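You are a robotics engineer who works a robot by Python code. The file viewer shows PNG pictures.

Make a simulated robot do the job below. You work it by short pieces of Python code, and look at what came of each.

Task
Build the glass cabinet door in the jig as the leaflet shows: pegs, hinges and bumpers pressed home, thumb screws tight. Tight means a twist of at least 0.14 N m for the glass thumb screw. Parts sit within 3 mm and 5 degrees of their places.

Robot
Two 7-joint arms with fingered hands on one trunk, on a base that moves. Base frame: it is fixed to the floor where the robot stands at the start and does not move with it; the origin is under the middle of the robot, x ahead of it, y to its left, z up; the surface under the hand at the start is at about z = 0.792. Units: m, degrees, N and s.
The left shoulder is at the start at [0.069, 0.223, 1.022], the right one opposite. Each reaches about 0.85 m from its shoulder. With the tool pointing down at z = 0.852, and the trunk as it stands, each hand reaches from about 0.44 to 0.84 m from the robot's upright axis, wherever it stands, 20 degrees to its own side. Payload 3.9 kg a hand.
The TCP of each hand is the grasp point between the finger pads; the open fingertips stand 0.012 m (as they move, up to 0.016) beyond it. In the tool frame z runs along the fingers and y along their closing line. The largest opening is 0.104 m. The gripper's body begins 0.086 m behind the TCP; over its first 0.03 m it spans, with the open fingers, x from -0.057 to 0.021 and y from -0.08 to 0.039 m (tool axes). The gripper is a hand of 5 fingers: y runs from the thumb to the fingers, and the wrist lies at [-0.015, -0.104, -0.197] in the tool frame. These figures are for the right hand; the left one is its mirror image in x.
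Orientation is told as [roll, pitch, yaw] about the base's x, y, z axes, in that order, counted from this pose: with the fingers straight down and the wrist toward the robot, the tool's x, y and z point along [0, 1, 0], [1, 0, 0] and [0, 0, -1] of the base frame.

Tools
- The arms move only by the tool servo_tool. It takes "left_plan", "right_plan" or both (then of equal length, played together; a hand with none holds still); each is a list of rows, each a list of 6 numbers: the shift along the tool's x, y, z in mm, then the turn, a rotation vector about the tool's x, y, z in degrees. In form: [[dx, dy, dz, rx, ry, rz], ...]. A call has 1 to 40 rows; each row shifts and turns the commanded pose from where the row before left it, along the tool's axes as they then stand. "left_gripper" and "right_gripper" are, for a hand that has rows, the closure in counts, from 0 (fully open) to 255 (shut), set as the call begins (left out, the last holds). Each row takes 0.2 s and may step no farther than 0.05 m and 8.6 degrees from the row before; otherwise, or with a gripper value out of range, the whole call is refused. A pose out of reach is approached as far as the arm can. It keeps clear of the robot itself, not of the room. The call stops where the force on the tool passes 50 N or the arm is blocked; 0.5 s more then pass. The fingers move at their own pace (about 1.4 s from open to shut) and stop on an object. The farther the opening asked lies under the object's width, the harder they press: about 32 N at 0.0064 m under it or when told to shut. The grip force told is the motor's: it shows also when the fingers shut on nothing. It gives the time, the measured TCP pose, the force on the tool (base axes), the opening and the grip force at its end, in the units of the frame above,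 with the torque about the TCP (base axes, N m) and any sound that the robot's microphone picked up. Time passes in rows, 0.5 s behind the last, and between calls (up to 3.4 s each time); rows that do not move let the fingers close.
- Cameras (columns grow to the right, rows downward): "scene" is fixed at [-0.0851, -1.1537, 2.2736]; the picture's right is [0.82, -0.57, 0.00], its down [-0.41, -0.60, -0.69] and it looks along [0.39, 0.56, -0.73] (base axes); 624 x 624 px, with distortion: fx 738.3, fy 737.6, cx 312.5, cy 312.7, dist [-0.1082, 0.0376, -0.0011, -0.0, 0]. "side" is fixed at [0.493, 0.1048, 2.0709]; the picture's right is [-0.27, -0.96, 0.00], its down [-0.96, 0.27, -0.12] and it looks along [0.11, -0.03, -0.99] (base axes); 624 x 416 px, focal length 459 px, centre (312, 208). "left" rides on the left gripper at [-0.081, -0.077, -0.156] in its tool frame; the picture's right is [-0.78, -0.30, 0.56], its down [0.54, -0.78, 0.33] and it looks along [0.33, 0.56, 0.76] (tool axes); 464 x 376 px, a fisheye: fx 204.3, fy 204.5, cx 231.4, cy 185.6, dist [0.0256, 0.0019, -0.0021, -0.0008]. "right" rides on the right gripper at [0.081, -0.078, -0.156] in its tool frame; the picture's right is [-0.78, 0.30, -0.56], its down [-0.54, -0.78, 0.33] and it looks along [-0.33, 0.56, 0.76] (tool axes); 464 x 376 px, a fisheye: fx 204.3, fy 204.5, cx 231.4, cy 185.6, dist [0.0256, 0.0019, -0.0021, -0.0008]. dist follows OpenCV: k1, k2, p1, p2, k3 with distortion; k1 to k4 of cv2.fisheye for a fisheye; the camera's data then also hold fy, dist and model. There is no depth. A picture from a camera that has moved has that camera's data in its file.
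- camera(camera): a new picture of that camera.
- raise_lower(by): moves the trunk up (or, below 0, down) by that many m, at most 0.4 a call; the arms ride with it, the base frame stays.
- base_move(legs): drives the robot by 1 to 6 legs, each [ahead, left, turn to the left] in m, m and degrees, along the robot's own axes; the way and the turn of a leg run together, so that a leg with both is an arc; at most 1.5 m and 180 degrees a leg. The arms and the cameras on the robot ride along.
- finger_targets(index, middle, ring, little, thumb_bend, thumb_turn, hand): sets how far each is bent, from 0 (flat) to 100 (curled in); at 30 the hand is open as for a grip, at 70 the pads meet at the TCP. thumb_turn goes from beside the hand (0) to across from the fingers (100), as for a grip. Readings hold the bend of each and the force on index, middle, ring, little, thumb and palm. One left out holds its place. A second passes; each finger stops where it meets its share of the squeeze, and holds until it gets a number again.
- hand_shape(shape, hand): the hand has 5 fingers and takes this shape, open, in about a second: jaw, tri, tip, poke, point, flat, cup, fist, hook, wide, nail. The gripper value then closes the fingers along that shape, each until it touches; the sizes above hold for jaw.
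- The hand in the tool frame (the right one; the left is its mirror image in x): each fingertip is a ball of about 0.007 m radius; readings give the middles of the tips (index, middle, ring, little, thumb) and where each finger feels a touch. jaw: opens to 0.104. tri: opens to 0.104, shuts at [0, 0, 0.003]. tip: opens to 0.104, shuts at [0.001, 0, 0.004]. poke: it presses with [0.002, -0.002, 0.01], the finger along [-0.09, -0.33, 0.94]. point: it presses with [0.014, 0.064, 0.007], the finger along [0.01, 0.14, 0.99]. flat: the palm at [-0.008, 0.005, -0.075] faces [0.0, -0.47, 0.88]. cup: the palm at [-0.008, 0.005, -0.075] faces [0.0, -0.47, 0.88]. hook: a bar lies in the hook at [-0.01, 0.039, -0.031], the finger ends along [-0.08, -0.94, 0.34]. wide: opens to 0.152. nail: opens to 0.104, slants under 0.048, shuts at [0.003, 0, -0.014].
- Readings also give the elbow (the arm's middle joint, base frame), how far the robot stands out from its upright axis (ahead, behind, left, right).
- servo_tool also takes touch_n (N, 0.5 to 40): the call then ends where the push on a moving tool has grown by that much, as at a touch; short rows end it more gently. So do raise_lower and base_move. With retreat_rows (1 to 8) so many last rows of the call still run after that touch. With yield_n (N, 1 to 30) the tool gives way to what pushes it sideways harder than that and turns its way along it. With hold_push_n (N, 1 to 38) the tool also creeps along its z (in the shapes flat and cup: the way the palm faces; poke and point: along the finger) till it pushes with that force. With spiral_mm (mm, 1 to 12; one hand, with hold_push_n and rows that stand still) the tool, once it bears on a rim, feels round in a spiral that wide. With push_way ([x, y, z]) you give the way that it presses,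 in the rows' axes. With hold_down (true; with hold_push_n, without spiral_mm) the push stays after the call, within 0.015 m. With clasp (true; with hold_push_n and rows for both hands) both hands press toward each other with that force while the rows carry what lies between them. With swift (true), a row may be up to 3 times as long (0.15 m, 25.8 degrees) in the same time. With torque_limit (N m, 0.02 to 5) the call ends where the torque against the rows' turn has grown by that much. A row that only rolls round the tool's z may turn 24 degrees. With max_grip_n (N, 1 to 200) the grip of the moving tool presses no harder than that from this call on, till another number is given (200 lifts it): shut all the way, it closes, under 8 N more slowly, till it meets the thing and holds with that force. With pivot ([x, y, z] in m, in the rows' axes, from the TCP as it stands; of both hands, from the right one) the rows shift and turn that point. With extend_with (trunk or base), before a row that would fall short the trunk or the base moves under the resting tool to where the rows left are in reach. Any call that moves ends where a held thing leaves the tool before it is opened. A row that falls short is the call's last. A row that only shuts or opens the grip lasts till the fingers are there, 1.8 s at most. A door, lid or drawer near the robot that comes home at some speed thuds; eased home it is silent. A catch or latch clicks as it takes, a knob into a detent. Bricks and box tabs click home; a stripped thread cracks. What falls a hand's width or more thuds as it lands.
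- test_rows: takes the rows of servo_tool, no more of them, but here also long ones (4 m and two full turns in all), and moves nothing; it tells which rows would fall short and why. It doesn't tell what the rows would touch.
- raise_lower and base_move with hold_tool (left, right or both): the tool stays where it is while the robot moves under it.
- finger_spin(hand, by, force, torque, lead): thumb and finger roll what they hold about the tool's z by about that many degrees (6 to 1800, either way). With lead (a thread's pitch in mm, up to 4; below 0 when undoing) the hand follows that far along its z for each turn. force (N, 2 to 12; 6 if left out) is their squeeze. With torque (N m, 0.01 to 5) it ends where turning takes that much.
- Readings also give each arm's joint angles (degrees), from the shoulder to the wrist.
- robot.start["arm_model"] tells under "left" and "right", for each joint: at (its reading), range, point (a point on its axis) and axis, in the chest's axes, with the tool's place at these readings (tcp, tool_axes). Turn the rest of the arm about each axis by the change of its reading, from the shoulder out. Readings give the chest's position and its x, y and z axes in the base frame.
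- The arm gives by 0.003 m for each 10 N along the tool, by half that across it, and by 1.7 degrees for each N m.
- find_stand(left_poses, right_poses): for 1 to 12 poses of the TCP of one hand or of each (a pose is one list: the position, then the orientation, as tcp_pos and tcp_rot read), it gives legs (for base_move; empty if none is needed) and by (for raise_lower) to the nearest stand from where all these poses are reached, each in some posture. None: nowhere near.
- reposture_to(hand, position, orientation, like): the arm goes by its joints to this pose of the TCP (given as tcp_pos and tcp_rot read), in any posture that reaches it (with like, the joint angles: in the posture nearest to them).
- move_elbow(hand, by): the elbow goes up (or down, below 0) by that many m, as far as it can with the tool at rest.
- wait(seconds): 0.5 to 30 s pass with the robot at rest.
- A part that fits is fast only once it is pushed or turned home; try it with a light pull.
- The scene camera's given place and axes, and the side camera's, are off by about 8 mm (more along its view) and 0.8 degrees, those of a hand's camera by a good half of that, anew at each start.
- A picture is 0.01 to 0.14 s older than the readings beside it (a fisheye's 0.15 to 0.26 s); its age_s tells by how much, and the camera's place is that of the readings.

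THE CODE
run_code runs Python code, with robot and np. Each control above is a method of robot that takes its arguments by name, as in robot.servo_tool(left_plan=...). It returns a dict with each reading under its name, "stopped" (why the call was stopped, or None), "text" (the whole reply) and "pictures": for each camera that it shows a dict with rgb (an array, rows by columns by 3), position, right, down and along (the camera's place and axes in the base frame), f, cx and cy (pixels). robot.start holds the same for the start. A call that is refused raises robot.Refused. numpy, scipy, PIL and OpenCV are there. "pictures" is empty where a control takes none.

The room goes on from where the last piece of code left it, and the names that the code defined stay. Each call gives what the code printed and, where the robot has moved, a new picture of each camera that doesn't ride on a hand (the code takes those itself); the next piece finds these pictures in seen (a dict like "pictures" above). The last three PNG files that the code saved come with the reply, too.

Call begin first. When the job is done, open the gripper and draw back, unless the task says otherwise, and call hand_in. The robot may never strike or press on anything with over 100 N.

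Request:
begin()

```text
The code runs in /workdir/runs/start0.
time: 0.0
left_tcp_pos: [0.3975, 0.2994, 1.0787]
left_tcp_rot: [-0.1, -0.1, 0.1]
left_force: [-0.5, 0.5, -0.7]
left_torque: [0.03, 0.02, 0.0]
left_width: 0.1037
left_grip_force: 0.0
left_shape: jaw
left_bend: [30.0, 30.0, 30.0, 30.0, 30.0, 97.0]
left_finger forces: [0.1, 0.0, 0.0, 0.0, 0.1, 0.1]
left_fingertips: [[-0.0055, 0.0578, 0.0031], [0.0107, 0.0599, 0.0036], [0.0279, 0.0604, 0.0], [0.0431, 0.058, -0.0188], [-0.0002, -0.059, 0.0019]]
left_joint angles: [14.7, 117.8, 36.5, 119.9, 109.4, -78.1, 44.2]
left_elbow: [0.078, 0.5076, 1.1834]
right_tcp_pos: [0.4316, -0.0633, 1.0969]
right_tcp_rot: [0.0, 0.1, -0.1]
right_force: [-0.1, -0.7, 0.0]
right_torque: [-0.06, -0.01, -0.01]
right_width: 0.1039
right_grip_force: 0.0
right_shape: jaw
right_bend: [30.0, 30.0, 30.0, 30.0, 30.0, 97.0]
right_finger forces: [0.1, 0.1, 0.1, 0.0, 0.0, 0.0]
right_fingertips: [[0.0056, 0.0581, 0.0026], [-0.0101, 0.059, 0.0039], [-0.0282, 0.0592, -0.0008], [-0.0429, 0.0573, -0.0192], [-0.0002, -0.0595, 0.0025]]
right_joint angles: [137.2, 29.1, -76.4, 108.2, -87.3, 102.6, -100.7]
right_elbow: [0.307, -0.3669, 1.1987]
trunk travel left (down, up): [-0.15, 0.241]
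robot x, y, heading: [-0.0003, 0.0049, -0.1]
stands out: [0.508, 0.432, 0.588, 0.431]
chest position: [0.0307, 0.0009, 1.0307]
chest axes: [[0.9784, -0.0002, -0.2068], [0.0, 1.0, -0.0011], [0.2068, 0.001, 0.9784]]
at 0 s; pictures: scene, side
```

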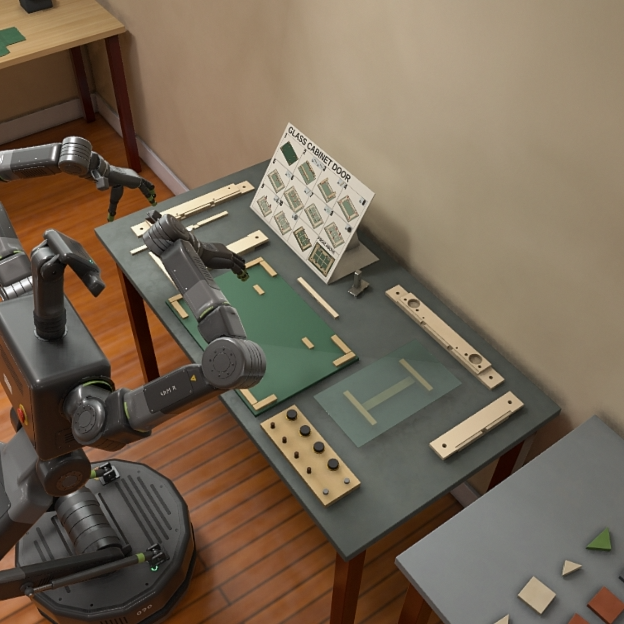

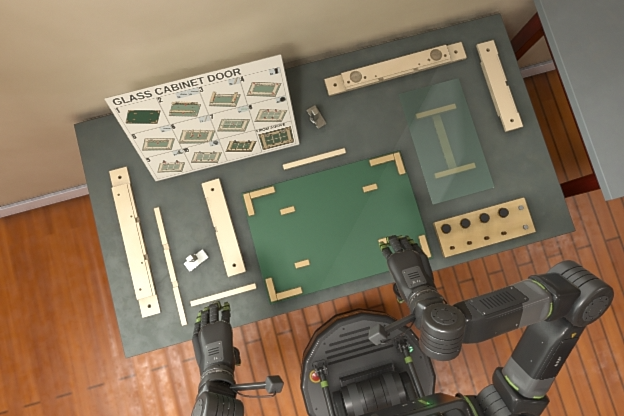

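```python
from PIL import Image
import cv2
print(robot.start.keys())
print(robot.start['arm_model'])
for c in ['left','right','scene','side']:
    r=robot.camera(camera=c)
    p=r['pictures'][c]
    print(c,{k:v for k,v in p.items() if k!='rgb'})
    if c in ('left','right'):
        Image.fromarray(p['rgb']).resize((928,752),Image.LANCZOS).save(c+'.png')
p=robot.camera(camera='side')['pictures']['side']
Image.fromarray(p['rgb'][40:200,90:310]).resize((1320,960),Image.LANCZOS).save('leaf.png')
```

```text
dict_keys(['stopped', 'text', 'time', 'left_tcp_pos', 'left_tcp_rot', 'left_force', 'left_torque', 'left_width', 'left_grip_force', 'left_shape', 'left_bend', 'left_finger forces', 'left_fingertips', 'left_joint angles', 'left_elbow', 'right_tcp_pos', 'right_tcp_rot', 'right_force', 'right_torque', 'right_width', 'right_grip_force', 'right_shape', 'right_bend', 'right_finger forces', 'right_fingertips', 'right_joint angles', 'right_elbow', 'trunk travel left (down, up)', 'robot x, y, heading', 'stands out', 'chest position', 'chest axes', 'pictures', 'arm_model'])
{'left': {'at': [14.66, 117.79, 36.51, 119.86, 109.43, -78.09, 44.19], 'range': [[-66.0, 170.0], [-23.0, 147.0], [-147.0, 147.0], [2.0, 144.0], [-164.0, 164.0], [-115.0, 115.0], [-172.0, 172.0]], 'point': [[0.0387, 0.1524, 0.0006], [0.0387, 0.222, 0.0007], [0.0271, 0.3089, 0.0451], [0.0127, 0.5061, 0.1629], [0.0768, 0.4527, 0.2159], [0.2037, 0.3126, 0.2968], [0.2452, 0.3127, 0.2607]], 'axis': [[0.0002, -1.0, -0.001], [0.9672, -0.0001, 0.2542], [0.1187, -0.8842, -0.4518], [0.756, 0.3754, -0.5361], [-0.6173, 0.6813, -0.3934], [-0.4566, -0.7175, -0.526], [-0.7543, -0.0013, 0.6566]], 'slides': [False, False, False, False, False, False, False], 'tcp': [0.3468, 0.2979, 0.1255], 'tool_axes': [[-0.0015, 1.0, 0.0003],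 [0.9783, 0.0014, 0.2072], [0.2072, 0.0006, -0.9783]]}, 'right': {'at': [137.21, 29.05, -76.4, 108.18, -87.33, 102.6, -100.68], 'range': [[-66.0, 170.0], [-23.0, 147.0], [-147.0, 147.0], [2.0, 144.0], [-164.0, 164.0], [-115.0, 115.0], [-172.0, 172.0]], 'point': [[0.0388, -0.1546, 0.0003], [0.0388, -0.2241, 0.0002], [0.0971, -0.2719, 0.0633], [0.2361, -0.3664, 0.2205], [0.244, -0.2776, 0.2632], [0.2347, -0.0805, 0.3211], [0.2761, -0.0805, 0.2849]], 'axis': [[0.0002, -1.0, -0.001], [0.7345, 0.0009, -0.6786], [0.5933, -0.4861, 0.6416], [-0.7914, -0.2063, 0.5755], [-0.0451, 0.9585, 0.2816], [-0.6458, 0.1871, -0.7402], [0.7536, 0.001, -0.6573]], 'slides': [False, False, False, False, False, False, False], 'tcp': [0.3776, -0.0652, 0.1496], 'tool_axes': [[0.0005, 1.0, 0.002], [0.9785, -0.0009, 0.2063], [0.2063, 0.0019, -0.9785]]}}
left {'position': array([0.3197, 0.2185, 1.2342]), 'right': array([-0.2942, -0.7772, -0.5563]), 'down': array([-0.7775,  0.5331, -0.3337]), 'along': array([ 0.5559,  0.3344, -0.761 ]), 'f': 204.3, 'cx': 231.4, 'cy': 185.6, 'fy': 204.5, 'dist': array([ 0.0256,  0.0019, -0.0021, -0.0008]), 'model': 'fisheye', 'age_s': 0.197}
right {'position': array([0.3551, 0.0182, 1.2526]), 'right': array([ 0.2964, -0.7769,  0.5554]), 'down': array([-0.7789, -0.5331, -0.33  ]), 'along': array([ 0.5525, -0.3349, -0.7633]), 'f': 204.3, 'cx': 231.4, 'cy': 185.6, 'fy': 204.5, 'dist': array([ 0.0256,  0.0019, -0.0021, -0.0008]), 'model': 'fisheye', 'age_s': 0.17}
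scene {'position': array([-0.0851, -1.1537,  2.2736]), 'right': array([ 0.8235, -0.5673,  0.    ]), 'down': array([-0.4133, -0.6   , -0.685 ]), 'along': array([ 0.3886,  0.5641, -0.7285]), 'f': 738.3, 'cx': 312.5, 'cy': 312.7, 'fy': 737.6, 'dist': array([-0.1082,  0.0376, -0.0011, -0.    ,  0.    ]), 'model': 'radial', 'age_s': 0.072}
side {'position': array([0.493 , 0.1048, 2.0709]), 'right': array([-0.2675, -0.9636,  0.    ]), 'down': array([-0.9567,  0.2656, -0.1192]), 'along': array([ 0.1148, -0.0319, -0.9929]), 'f': 459.1, 'cx': 312.0, 'cy': 208.0, 'age_s': 0.075}
at 0 s; pictures: left.png, right.png, leaf.png
```

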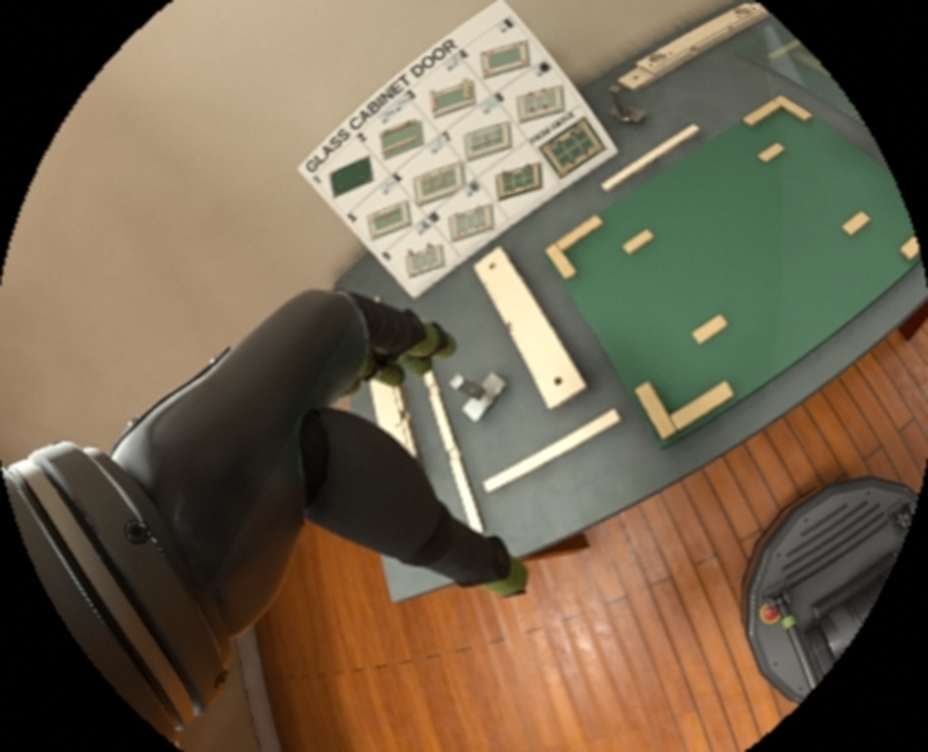

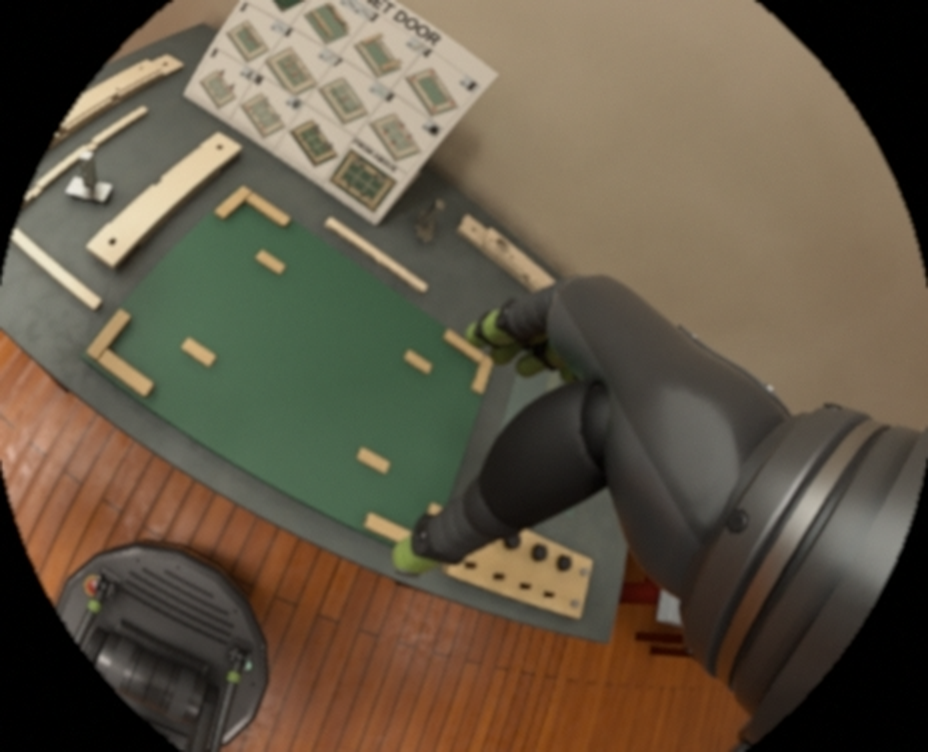

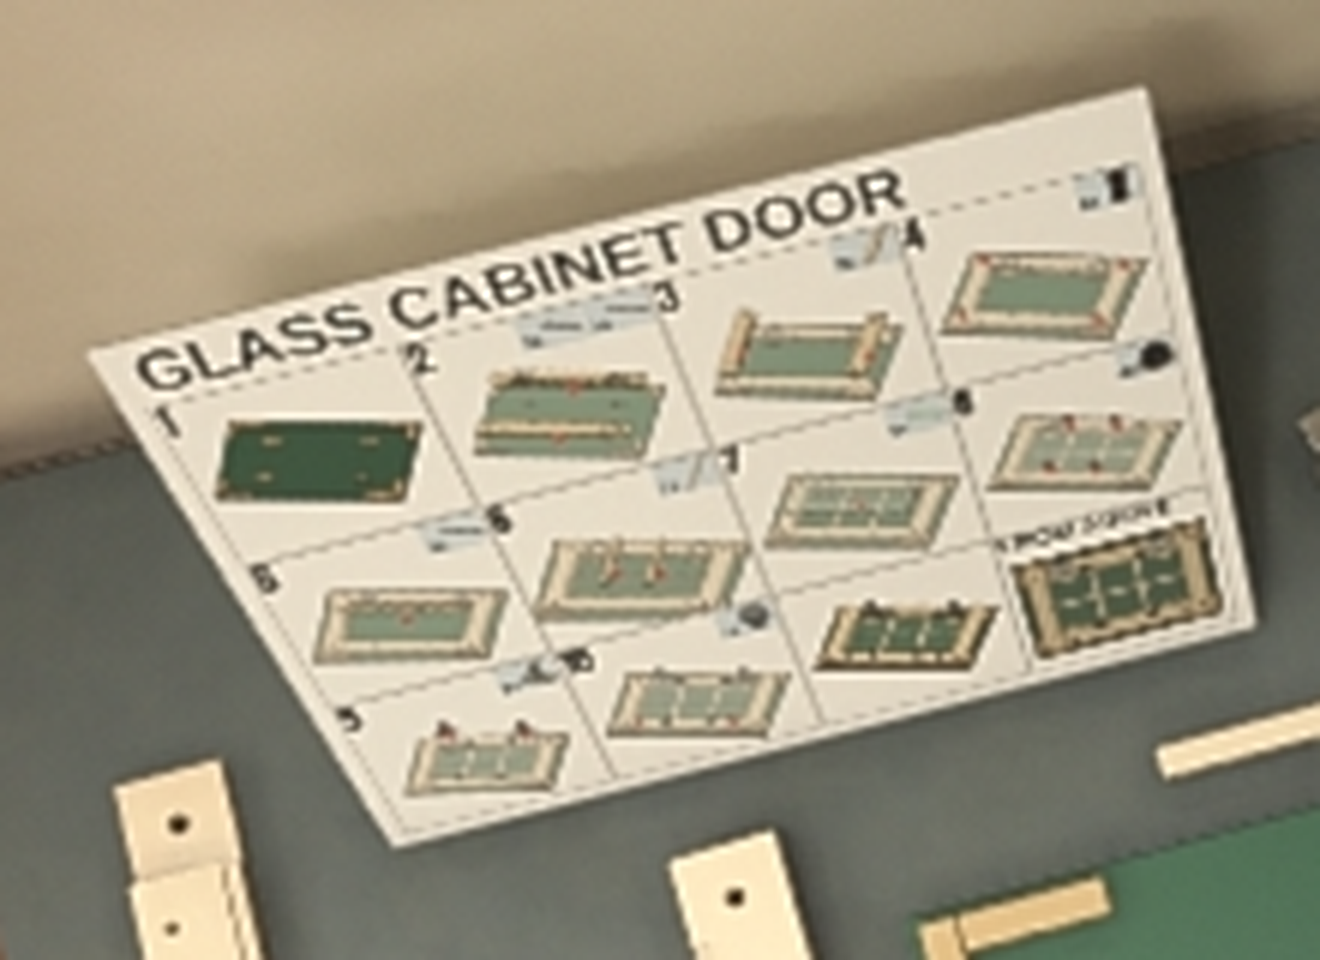

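```python
lib = r'''
import numpy as np, cv2, time, pickle
from PIL import Image, ImageDraw
from scipy.spatial.transform import Rotation as Rot
np.set_printoptions(precision=4, suppress=True, linewidth=160)
R0=np.array([[0,1,0],[1,0,0],[0,0,-1.]]).T
def rpy2R(rpy): return Rot.from_euler('xyz',rpy,degrees=True).as_matrix()@R0
def R2rpy(R): return Rot.from_matrix(R@R0.T).as_euler('xyz',degrees=True)
def Rz(a): return Rot.from_euler('z',a,degrees=True).as_matrix()
def Rx(a): return Rot.from_euler('x',a,degrees=True).as_matrix()
def Ry(a): return Rot.from_euler('y',a,degrees=True).as_matrix()
def unit(v):
    v=np.array(v,float); return v/np.linalg.norm(v)
def camR(p): return np.array([p['right'],p['down'],p['along']]).T
def proj(p,P):
    P=np.atleast_2d(np.array(P,float))
    c=(P-p['position'])@camR(p)
    f=p['f']; fy=p.get('fy',f)
    m=p.get('model')
    if m=='fisheye':
        r=np.hypot(c[:,0],c[:,1])+1e-12
        th=np.arctan2(r,c[:,2]); k=p['dist']
        td=th*(1+k[0]*th**2+k[1]*th**4+k[2]*th**6+k[3]*th**8)
        x=c[:,0]/r*td; y=c[:,1]/r*td
    else:
        x=c[:,0]/c[:,2]; y=c[:,1]/c[:,2]
        if 'dist' in p:
            k1,k2,p1,p2,k3=p['dist']; r2=x*x+y*y; g=1+k1*r2+k2*r2*r2+k3*r2**3
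            x,y=x*g+2*p1*x*y+p2*(r2+2*x*x), y*g+p1*(r2+2*y*y)+2*p2*x*y
    return np.stack([f*x+p['cx'],fy*y+p['cy']],1)
def ray(p,uv):
    uv=np.atleast_2d(np.array(uv,float))
    f=p['f']; fy=p.get('fy',f)
    x=(uv[:,0]-p['cx'])/f; y=(uv[:,1]-p['cy'])/fy
    if p.get('model')=='fisheye':
        td=np.hypot(x,y)+1e-12; th=td.copy(); k=p['dist']
        for i in range(20): th=td/(1+k[0]*th**2+k[1]*th**4+k[2]*th**6+k[3]*th**8)
        c=np.stack([x/td*np.sin(th),y/td*np.sin(th),np.cos(th)],1)
    else:
        if 'dist' in p:
            u=cv2.undistortPoints(uv.reshape(-1,1,2),np.array([[f,0,p['cx']],[0,fy,p['cy']],[0,0,1]]),np.array(p['dist'])).reshape(-1,2)
            x,y=u[:,0],u[:,1]
        c=np.stack([x,y,np.ones_like(x)],1); c/=np.linalg.norm(c,axis=1)[:,None]
    return c@camR(p).T
def onz(p,uv,z):
    d=ray(p,uv); t=(z-p['position'][2])/d[:,2]
    return p['position']+d*t[:,None]
def tri(obs):
    A=np.zeros((3,3)); b=np.zeros(3)
    for p,uv in obs:
        d=ray(p,uv)[0]; M=np.eye(3)-np.outer(d,d); A+=M; b+=M@p['position']
    X=np.linalg.solve(A,b)
    return X,[np.round(proj(p,X)[0]-uv,1) for p,uv in obs]
def plane_view(p,O,U,V,w,h,res):
    # picture of plane O + u*U + v*V ; u to the right, v down
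    uu,vv=np.meshgrid((np.arange(w)-w/2)*res,(np.arange(h)-h/2)*res)
    P=np.array(O)+uu.reshape(-1,1)*np.array(U)+vv.reshape(-1,1)*np.array(V)
    q=proj(p,P).astype(np.float32)
    return cv2.remap(p['rgb'],q[:,0].reshape(h,w),q[:,1].reshape(h,w),cv2.INTER_CUBIC)
def top(p,x,y,z,sx=0.2,sy=0.2,res=0.00025,grid=0.02,name=None,marks=(),gain=1.0):
    # top view: up = +x, left = +y
    w=int(sy/res); h=int(sx/res)
    im=plane_view(p,[x,y,z],[0,-1,0],[-1,0,0],w,h,res)
    if gain!=1: im=np.clip(im.astype(float)*gain,0,255).astype(np.uint8)
    im=np.ascontiguousarray(im)
    if grid:
        for gx in np.arange(np.ceil((x-sx/2)/grid),np.floor((x+sx/2)/grid)+1)*grid:
            v=int(round(h/2-(gx-x)/res)); cv2.putText(im,'%.3f'%gx,(2,v-2),0,0.4,(255,255,0),1); cv2.line(im,(0,v),(12,v),(255,255,0),1)
            for gy in np.arange(np.ceil((y-sy/2)/grid),np.floor((y+sy/2)/grid)+1)*grid:
                u=int(round(w/2-(gy-y)/res)); cv2.drawMarker(im,(u,v),(0,255,255),0,5,1)
        for gy in np.arange(np.ceil((y-sy/2)/grid),np.floor((y+sy/2)/grid)+1)*grid:
            u=int(round(w/2-(gy-y)/res)); cv2.putText(im,'%.3f'%gy,(u-18,22),0,0.4,(255,255,0),1); cv2.line(im,(u,0),(u,10),(255,255,0),1)
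    for m in marks:
        cv2.drawMarker(im,(int(round(w/2-(m[1]-y)/res)),int(round(h/2-(m[0]-x)/res))),(255,0,0),0,14,1)
    if name: Image.fromarray(im).save(name+'.png')
    return im
def look(p,P,fov=40,n=800,up=(0,0,1),name=None,gain=1.0,marks=()):
    d=unit(np.array(P)-p['position']); U=np.cross(d,up)
    U=unit(U); V=np.cross(d,U)
    res=2*np.tan(np.radians(fov/2))/n
    im=plane_view(p,p['position']+d,U,V,n,n,res)
    if gain!=1: im=np.clip(im.astype(float)*gain,0,255).astype(np.uint8)
    im=np.ascontiguousarray(im)
    q=dict(position=p['position'],right=U,down=V,along=d,f=1/res,cx=n/2,cy=n/2,rgb=im)
    if len(marks):
        im=im.copy()
        for u in proj(q,marks): cv2.drawMarker(im,(int(round(u[0])),int(round(u[1]))),(255,0,0),0,12,1)
    if name: Image.fromarray(im).save(name+'.png')
    return q
def save(p,name,s=2,box=None):
    im=p['rgb'] if isinstance(p,dict) else p
    if box: im=im[box[1]:box[3],box[0]:box[2]]
    Image.fromarray(im).resize((int(im.shape[1]*s),int(im.shape[0]*s)),Image.BICUBIC).save(name+'.png')
'''
open('lib.py','w').write(lib)
exec(lib)
def pic(c,n=1):
    ps=[robot.camera(camera=c)['pictures'][c] for i in range(n)]
    p=dict(ps[-1]); p['rgb']=np.mean([q['rgb'].astype(float) for q in ps],0).round().astype(np.uint8)
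    return p
S0=pic('side',4); C0=pic('scene',4)
top(S0,0.65,0.05,0.80,0.8,1.4,0.001,0.1,'top')
save(C0,'scene',3,(90,100,570,560))
```

```text
at 0 s; pictures: top.png, scene.png
```

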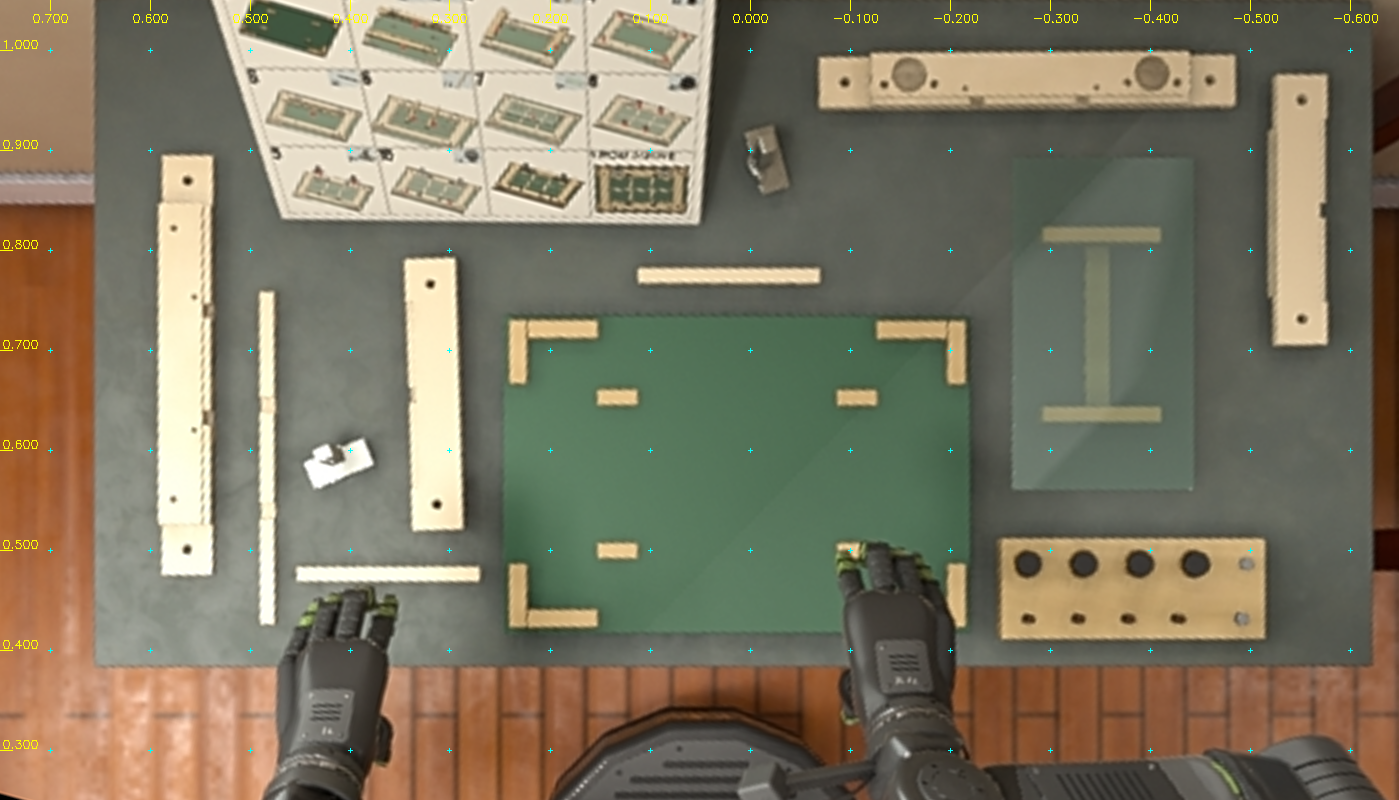

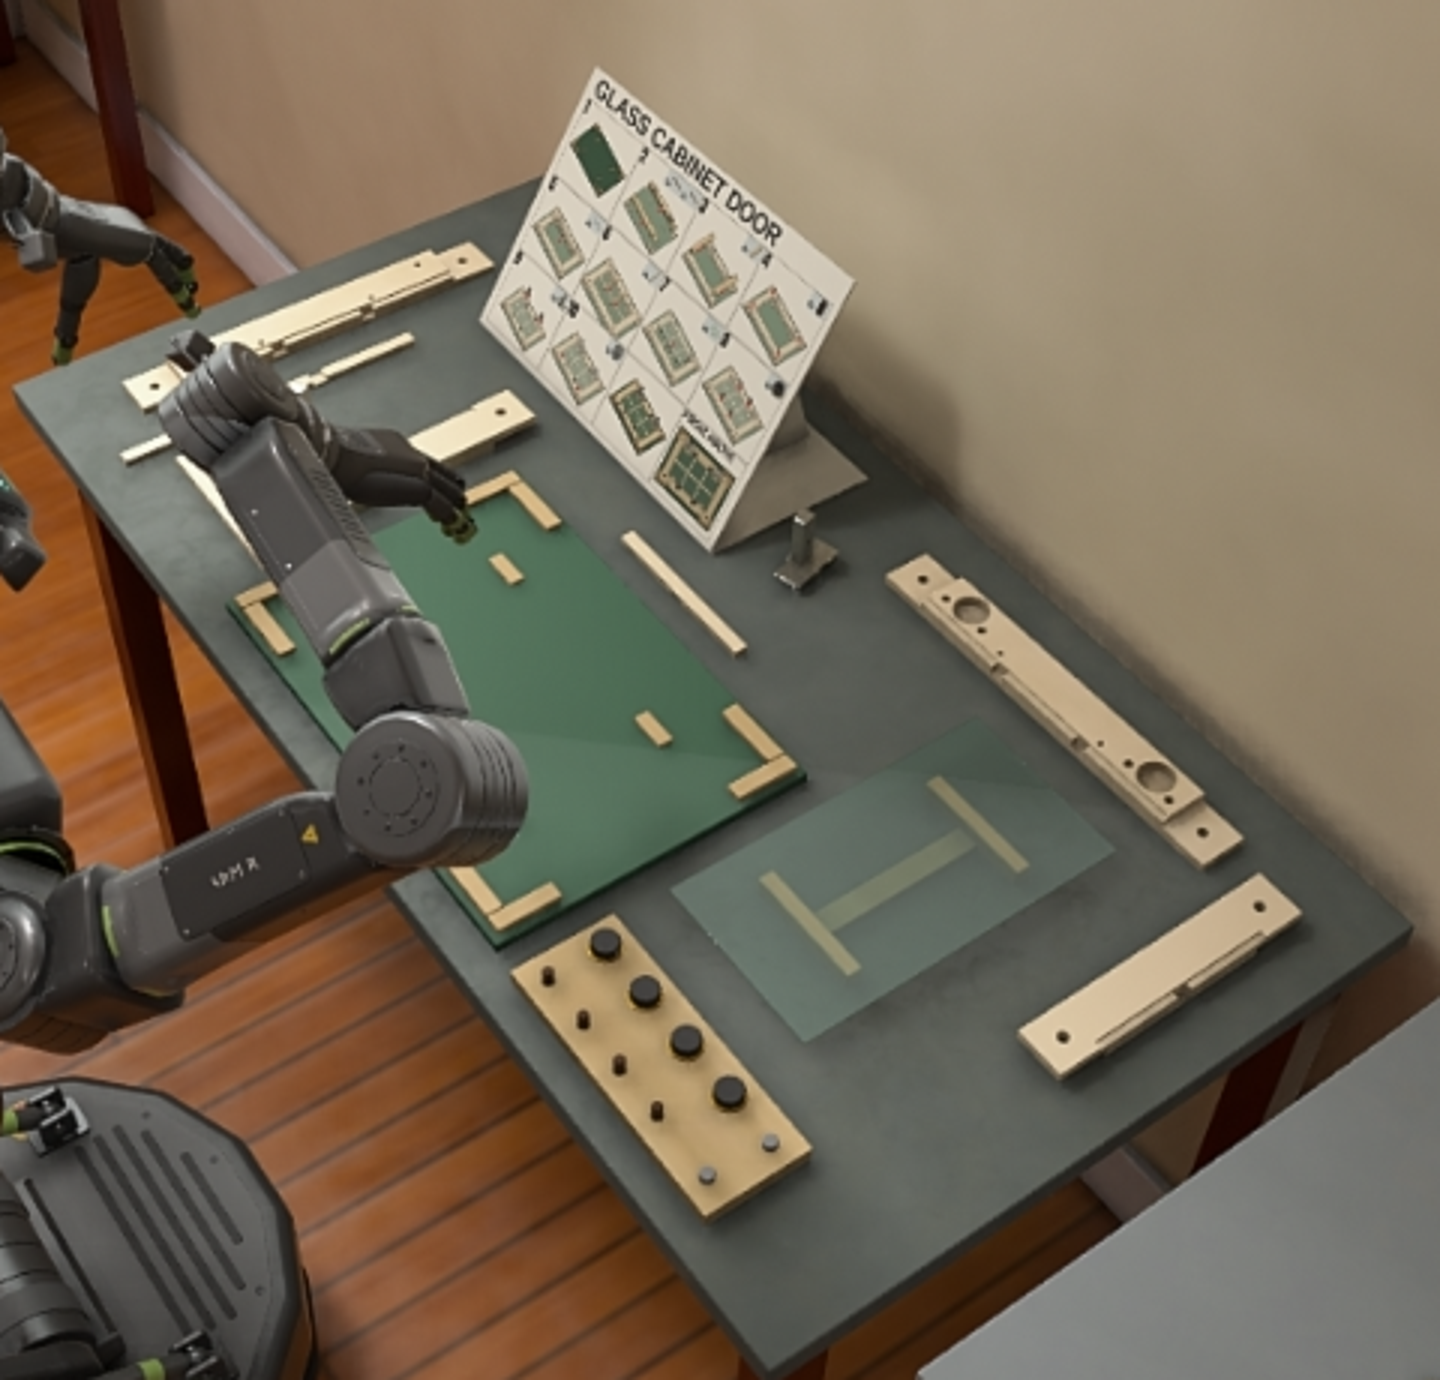

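```python
lib2 = r'''
ST={}
def upd(r):
    for k,v in r.items():
        if k not in('pictures',): ST[k]=v
    return r
def pos(h): return np.array(ST[h+'_tcp_pos'],float)
def rot(h): return rpy2R(ST[h+'_tcp_rot'])
def show(h=None,fing=False):
    for a in ([h] if h else ['left','right']):
        s='%s p=%s r=%s F=%s T=%s w=%s g=%s'%(a,ST[a+'_tcp_pos'],ST[a+'_tcp_rot'],ST[a+'_force'],ST[a+'_torque'],ST[a+'_width'],ST[a+'_grip_force'])
        if fing: s+='\n   ff=%s bend=%s tips=%s'%(ST[a+'_finger forces'],ST[a+'_bend'],ST[a+'_fingertips'])
        print(s)
    ex=[k for k in LAST if k not in BASEKEYS]
    for k in ex: print('   ',k,':',LAST[k])
    if LAST.get('stopped'): print('   STOPPED:',LAST['stopped'])
LAST={}
BASEKEYS=set(robot.start.keys())
def call(fn,**kw):
    global LAST
    r=getattr(robot,fn)(**kw); LAST=r; upd(r); return r
def rows_between(p0,R0_,p1,R1,step=0.03,astep=6.0,n=None):
    rv=Rot.from_matrix(R0_.T@R1).as_rotvec()
    d=np.array(p1,float)-p0
    if n is None: n=max(1,int(np.ceil(max(np.linalg.norm(d)/step,np.degrees(np.linalg.norm(rv))/astep)-1e-9)))
    rows=[];R=R0_.copy(); dR=Rot.from_rotvec(rv/n).as_matrix()
    for i in range(n):
        rows.append([float(x) for x in list(R.T@d/n*1000)+list(np.degrees(rv/n))]); R=R@dR
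    return rows
def asR(R,h):
    if R is None: return rot(h)
    R=np.array(R,float)
    return rpy2R(R) if R.shape==(3,) else R
def servo(h,rows,grip=None,**kw):
    a={h+'_plan':rows}
    if grip is not None: a[h+'_gripper']=int(round(grip))
    return call('servo_tool',**a,**kw)
def go(h,p=None,R=None,step=0.03,astep=6.0,grip=None,fix=0,pad=0,quiet=False,**kw):
    p=pos(h) if p is None else np.array(p,float); R=asR(R,h)
    rows=rows_between(pos(h),rot(h),p,R,step,astep)+[[0]*6]*pad
    while rows:
        r=servo(h,rows[:40],grip,**kw); rows=rows[40:]
        if r['stopped']: break
    for i in range(fix):
        if r['stopped']: break
        e=np.linalg.norm(pos(h)-p); ea=np.degrees(np.linalg.norm(Rot.from_matrix(rot(h).T@R).as_rotvec()))
        if (e<0.0004 and ea<0.25) or e>0.02: break
        r=servo(h,rows_between(pos(h),rot(h),p,R,step,astep),**kw)
    if not quiet or r['stopped']: show(h)
    return r
def rel(h,d,**kw): return go(h,pos(h)+np.array(d,float),None,**kw)
def test(h,p,R,frm=None):
    R=asR(R,h)
    rows=rows_between(pos(h),rot(h),p,R,0.04,8)
    r=robot.test_rows(**{h+'_plan':rows[:40]}); return r['text']
def still(h,n=3,grip=None,**kw): return servo(h,[[0]*6]*n,grip,**kw)
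CAM={'left':(np.array([-0.081,-0.077,-0.156]),np.array([[-0.78,-0.30,0.56],[0.54,-0.78,0.33],[0.33,0.56,0.76]]).T),
     'right':(np.array([0.081,-0.078,-0.156]),np.array([[-0.78,0.30,-0.56],[-0.54,-0.78,0.33],[-0.33,0.56,0.76]]).T)}
'''
open('lib2.py','w').write(lib2); exec(lib2)
upd(robot.start)
sc=lambda u,v:((u+0.5)/3-0.5+90,(v+0.5)/3-0.5+100)
sd=lambda u,v:((u+0.5)/6-0.5+90,(v+0.5)/6-0.5+40)
LC=[]
for a,b in [((597,66),(88,352)),((856,280),(1145,86)),((714,551),(1257,625)),((480,320),(396,848))]:
    X,e=tri([(C0,sc(*a)),(S0,sd(*b))]); print(X,e); LC.append(X)
LC=np.array(LC)
print(robot.test_rows(left_plan=[[0,100,0,0,0,0]])['text'])
```

```text
[0.9575 0.4604 1.0734] [array([ 4.7, -2.1]), array([0.1, 7. ])]
[0.9603 0.0508 1.064 ] [array([ 3.9, -2.2]), array([-0.2,  5.5])]
[0.8141 0.0546 0.8013] [array([ 4.1, -1.5]), array([-0.4,  4.5])]
[0.8122 0.4698 0.8089] [array([ 5.3, -1.4]), array([-0.6,  6.3])]
every row is in reach
left fingertips at the last pose, as now bent (base frame): [[0.554, 0.293, 1.077], [0.555, 0.31, 1.076], [0.556, 0.327, 1.08], [0.553, 0.342, 1.099], [0.437, 0.299, 1.078]]
at 0 s; pictures: scene, side
```

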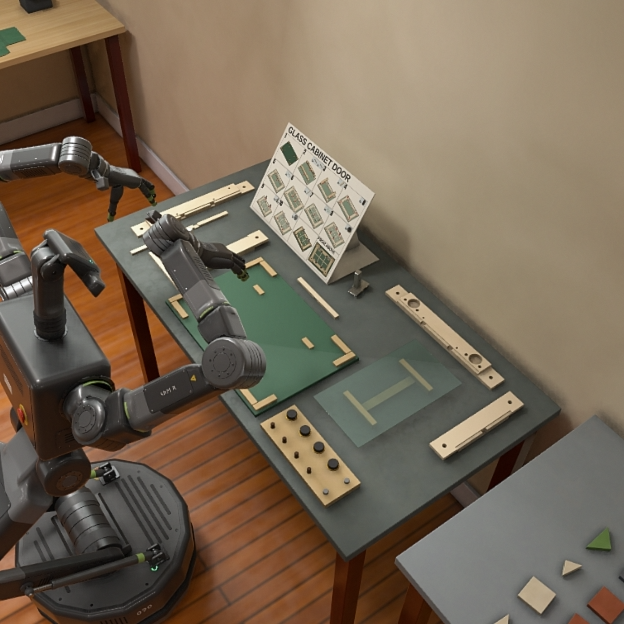

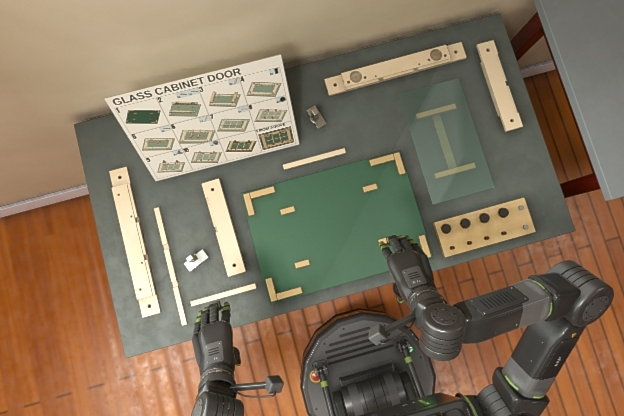

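```python
print(test('left',[0.74,0.40,0.93],[0,-10,0]))
go('left',[0.55,0.38,1.02],[0,-5,0],grip=200)
go('left',[0.74,0.40,0.93],[0,-10,0])
p=pic('left',4); save(p,'l',2)
LO=np.array([0.887,0.26,0.935]); LV=unit([-0.145,0,-0.27])
Image.fromarray(plane_view(p,LO,[0,-1,0],LV,1400,1100,0.00033)).save('leaf.png')
```

```text
every row is in reach
left fingertips at the last pose, as now bent (base frame): [[0.796, 0.394, 0.939], [0.797, 0.411, 0.938], [0.797, 0.428, 0.942], [0.791, 0.443, 0.96], [0.681, 0.4, 0.919]]
left p=[0.551, 0.3801, 1.0215] r=[-0.1, -4.8, -0.3] F=[0.6, 1.2, 0.0] T=[-0.01, -0.02, 0.01] w=0.0214 g=0.0
    left joints allow a turn about the tool's z of : [110.0, -110.0]
left p=[0.7382, 0.4015, 0.9315] r=[-0.1, -10.1, 0.3] F=[-0.6, 0.9, -1.3] T=[-0.01, -0.01, -0.02] w=0.0214 g=0.2
    left joints allow a turn about the tool's z of : [40.0, -50.0]
at 5 s; pictures: scene, side, l.png, leaf.png
```

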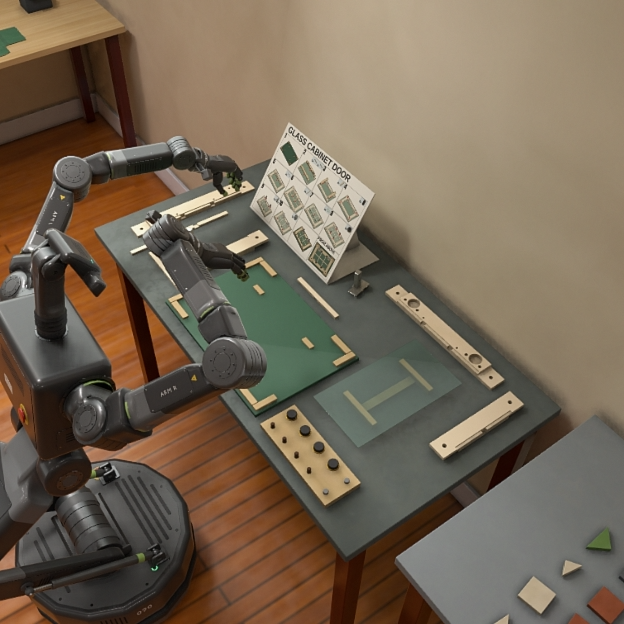

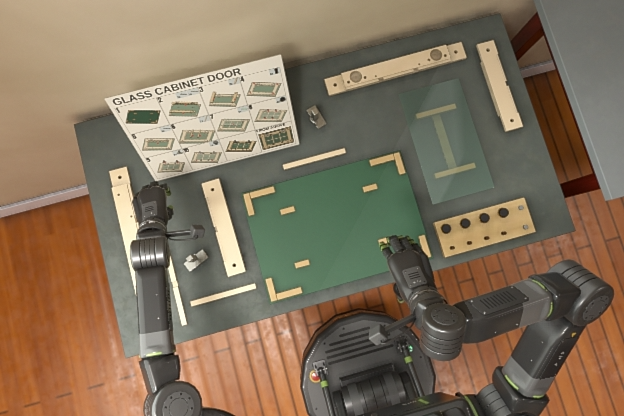

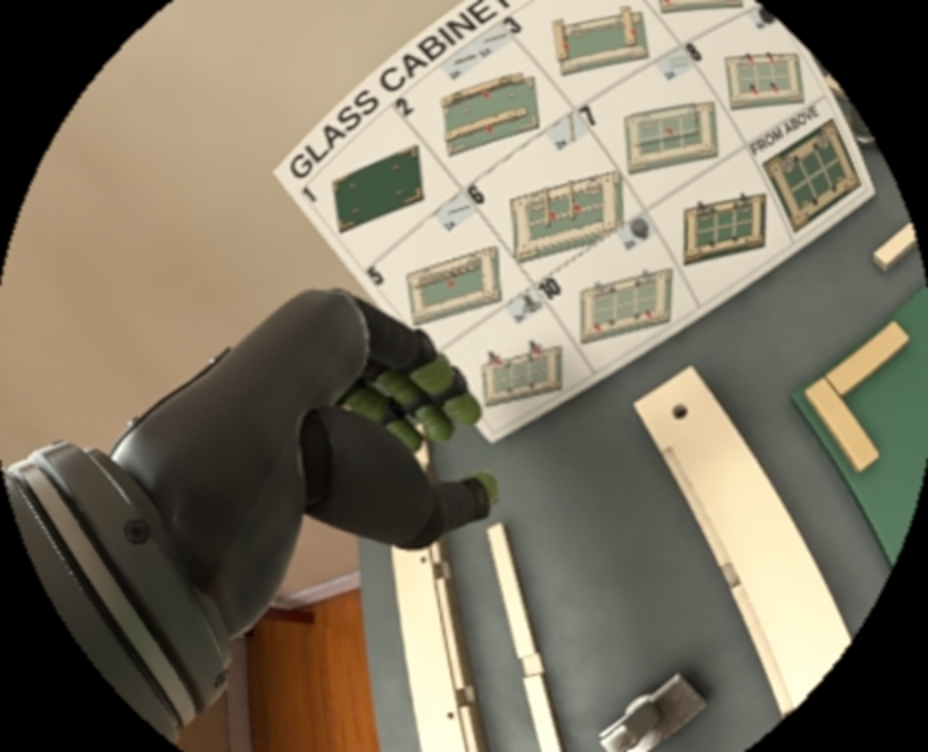

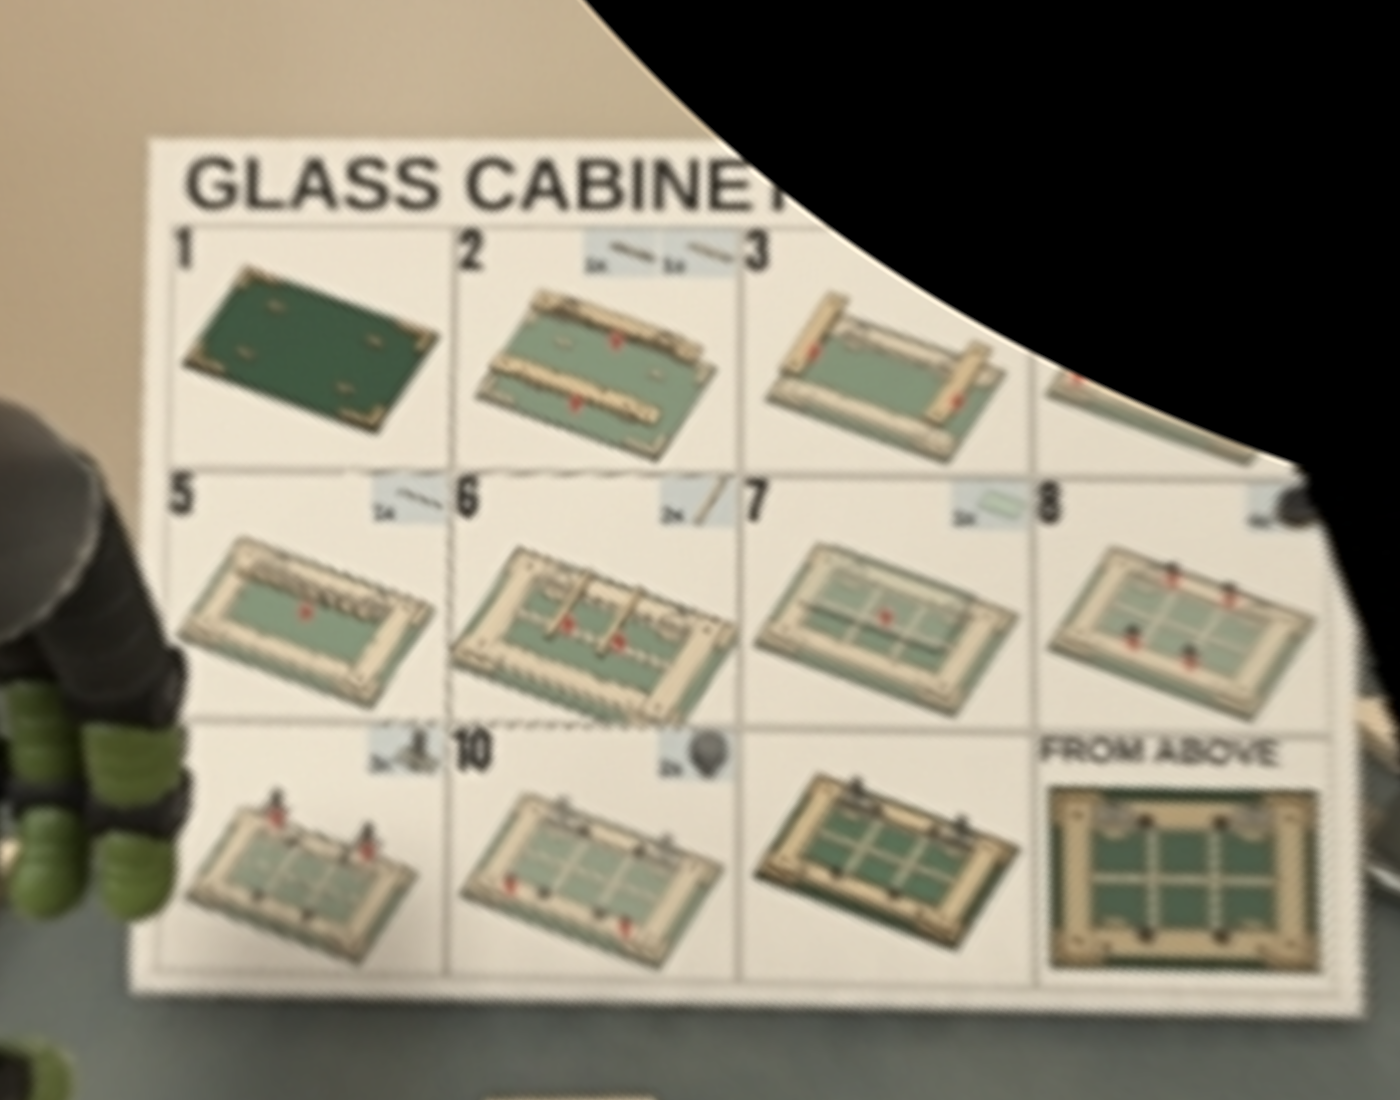

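```python
go('left',[0.64,0.36,0.98],[0,-5,0])
r=call('base_move',legs=[[0.08,0,0]]); print(r['text'])
```

```text
left p=[0.6393, 0.36, 0.9774] r=[0.4, -4.9, 0.2] F=[0.2, -0.7, -0.4] T=[-0.01, 0.03, 0.01] w=0.0214 g=0.1
    left joints allow a turn about the tool's z of : [80.0, -80.0]
time: 7.9
left_tcp_pos: [0.7186, 0.36, 0.9779]
left_tcp_rot: [0.4, -4.9, 0.1]
left_force: [0.7, 0.3, 0.8]
left_torque: [-0.03, 0.0, 0.01]
left_width: 0.0214
left_grip_force: 0.1
left_shape: jaw
left_bend: [61.0, 62.0, 62.0, 61.0, 61.0, 100.0]
left_finger forces: [0.0, 0.0, 0.0, 0.0, 0.1, 0.0]
left_fingertips: [[-0.0069, 0.0176, 0.0042], [0.0108, 0.0175, 0.0039], [0.0266, 0.018, -0.0002], [0.0421, 0.0214, -0.0121], [0.0004, -0.0192, 0.0034]]
left_joint angles: [-27.0, 132.5, 36.6, 84.6, 103.9, -45.0, 28.2]
left_elbow: [0.3076, 0.4543, 1.1921]
right_tcp_pos: [0.5105, -0.0629, 1.0975]
right_tcp_rot: [-0.1, 0.1, 0.0]
right_force: [-1.5, 0.0, -0.2]
right_torque: [0.0, -0.02, 0.0]
right_width: 0.1036
right_grip_force: 0.1
right_shape: jaw
right_bend: [30.0, 30.0, 30.0, 30.0, 30.0, 97.0]
right_finger forces: [0.0, 0.0, 0.0, 0.1, 0.1, 0.0]
right_fingertips: [[0.0056, 0.0581, 0.0026], [-0.0101, 0.059, 0.0039], [-0.0282, 0.0592, -0.0008], [-0.0429, 0.0573, -0.0192], [-0.0002, -0.0595, 0.0025]]
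right_joint angles: [137.4, 29.1, -76.3, 108.4, -87.1, 102.8, -100.5]
right_elbow: [0.3849, -0.3653, 1.1988]
trunk travel left (down, up): [-0.15, 0.241]
robot x, y, heading: [0.0759, 0.0005, -0.1]
stands out: [0.693, 0.432, 0.534, 0.431]
chest position: [0.1107, 0.002, 1.0298]
chest axes: [[0.9782, -0.0002, -0.2077], [0.0, 1.0, -0.0011], [0.2077, 0.001, 0.9782]]
at 8 s; pictures: scene, side
```

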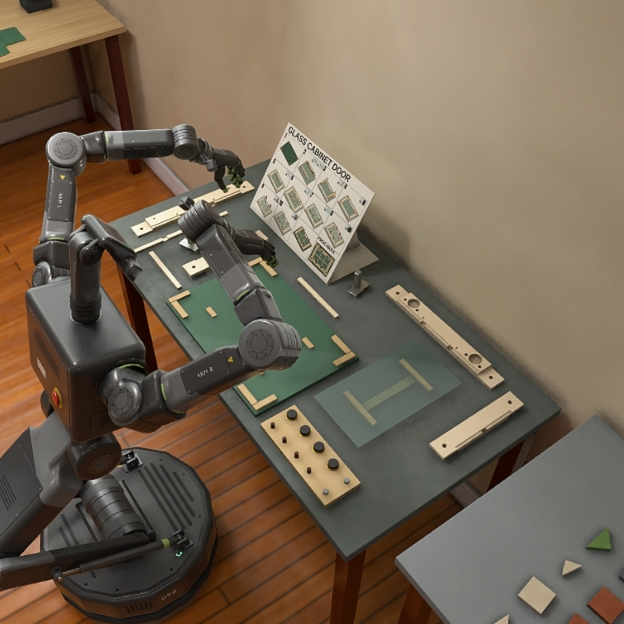

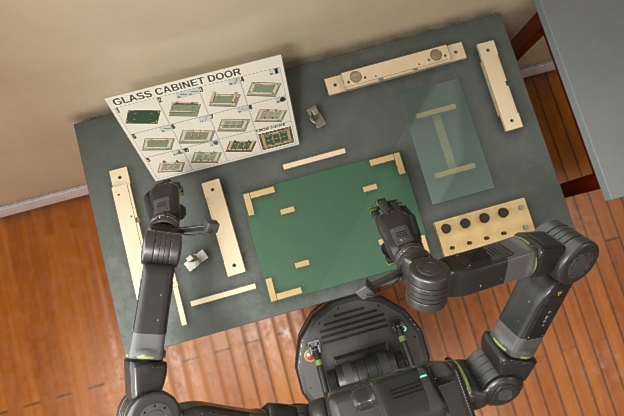

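```python
LP=[]
go('left',[0.84,0.42,0.99],[0,-15,0],touch_n=8)
p=pic('left',4); LP.append(p)
Image.fromarray(plane_view(p,LO+np.array([0,0.06,0])-LV*0.04,[0,-1,0],LV,1500,900,0.0002)).save('leaf1.png')
go('left',[0.84,0.25,0.99],[0,-15,0])
p=pic('left',4); LP.append(p)
Image.fromarray(plane_view(p,LO+np.array([0,-0.08,0])-LV*0.04,[0,-1,0],LV,1300,900,0.0002)).save('leaf2.png')
go('left',[0.77,0.22,0.87],[0,-15,0])
p=pic('left',4); LP.append(p)
Image.fromarray(plane_view(p,LO+np.array([0,-0.08,0])+LV*0.07,[0,-1,0],LV,1500,1100,0.00017)).save('leaf3.png')
```

```text
left p=[0.8402, 0.4187, 0.9917] r=[0.2, -14.7, -0.2] F=[1.1, 0.4, 0.0] T=[-0.01, 0.01, 0.01] w=0.0214 g=0.1
    left joints allow a turn about the tool's z of : [20.0, -50.0]
left p=[0.839, 0.2492, 0.9896] r=[-0.1, -15.1, 0.0] F=[-0.1, 0.6, 0.5] T=[0.02, 0.01, -0.01] w=0.0214 g=0.1
    left joints allow a turn about the tool's z of : [30.0, -10.0]
left p=[0.7688, 0.221, 0.8704] r=[-0.2, -15.2, 0.0] F=[0.5, -0.4, 0.2] T=[0.0, -0.01, 0.0] w=0.0214 g=0.0
    left joints allow a turn about the tool's z of : [20.0, -30.0]
at 17 s; pictures: scene, side, leaf1.png, leaf2.png, leaf3.png
```

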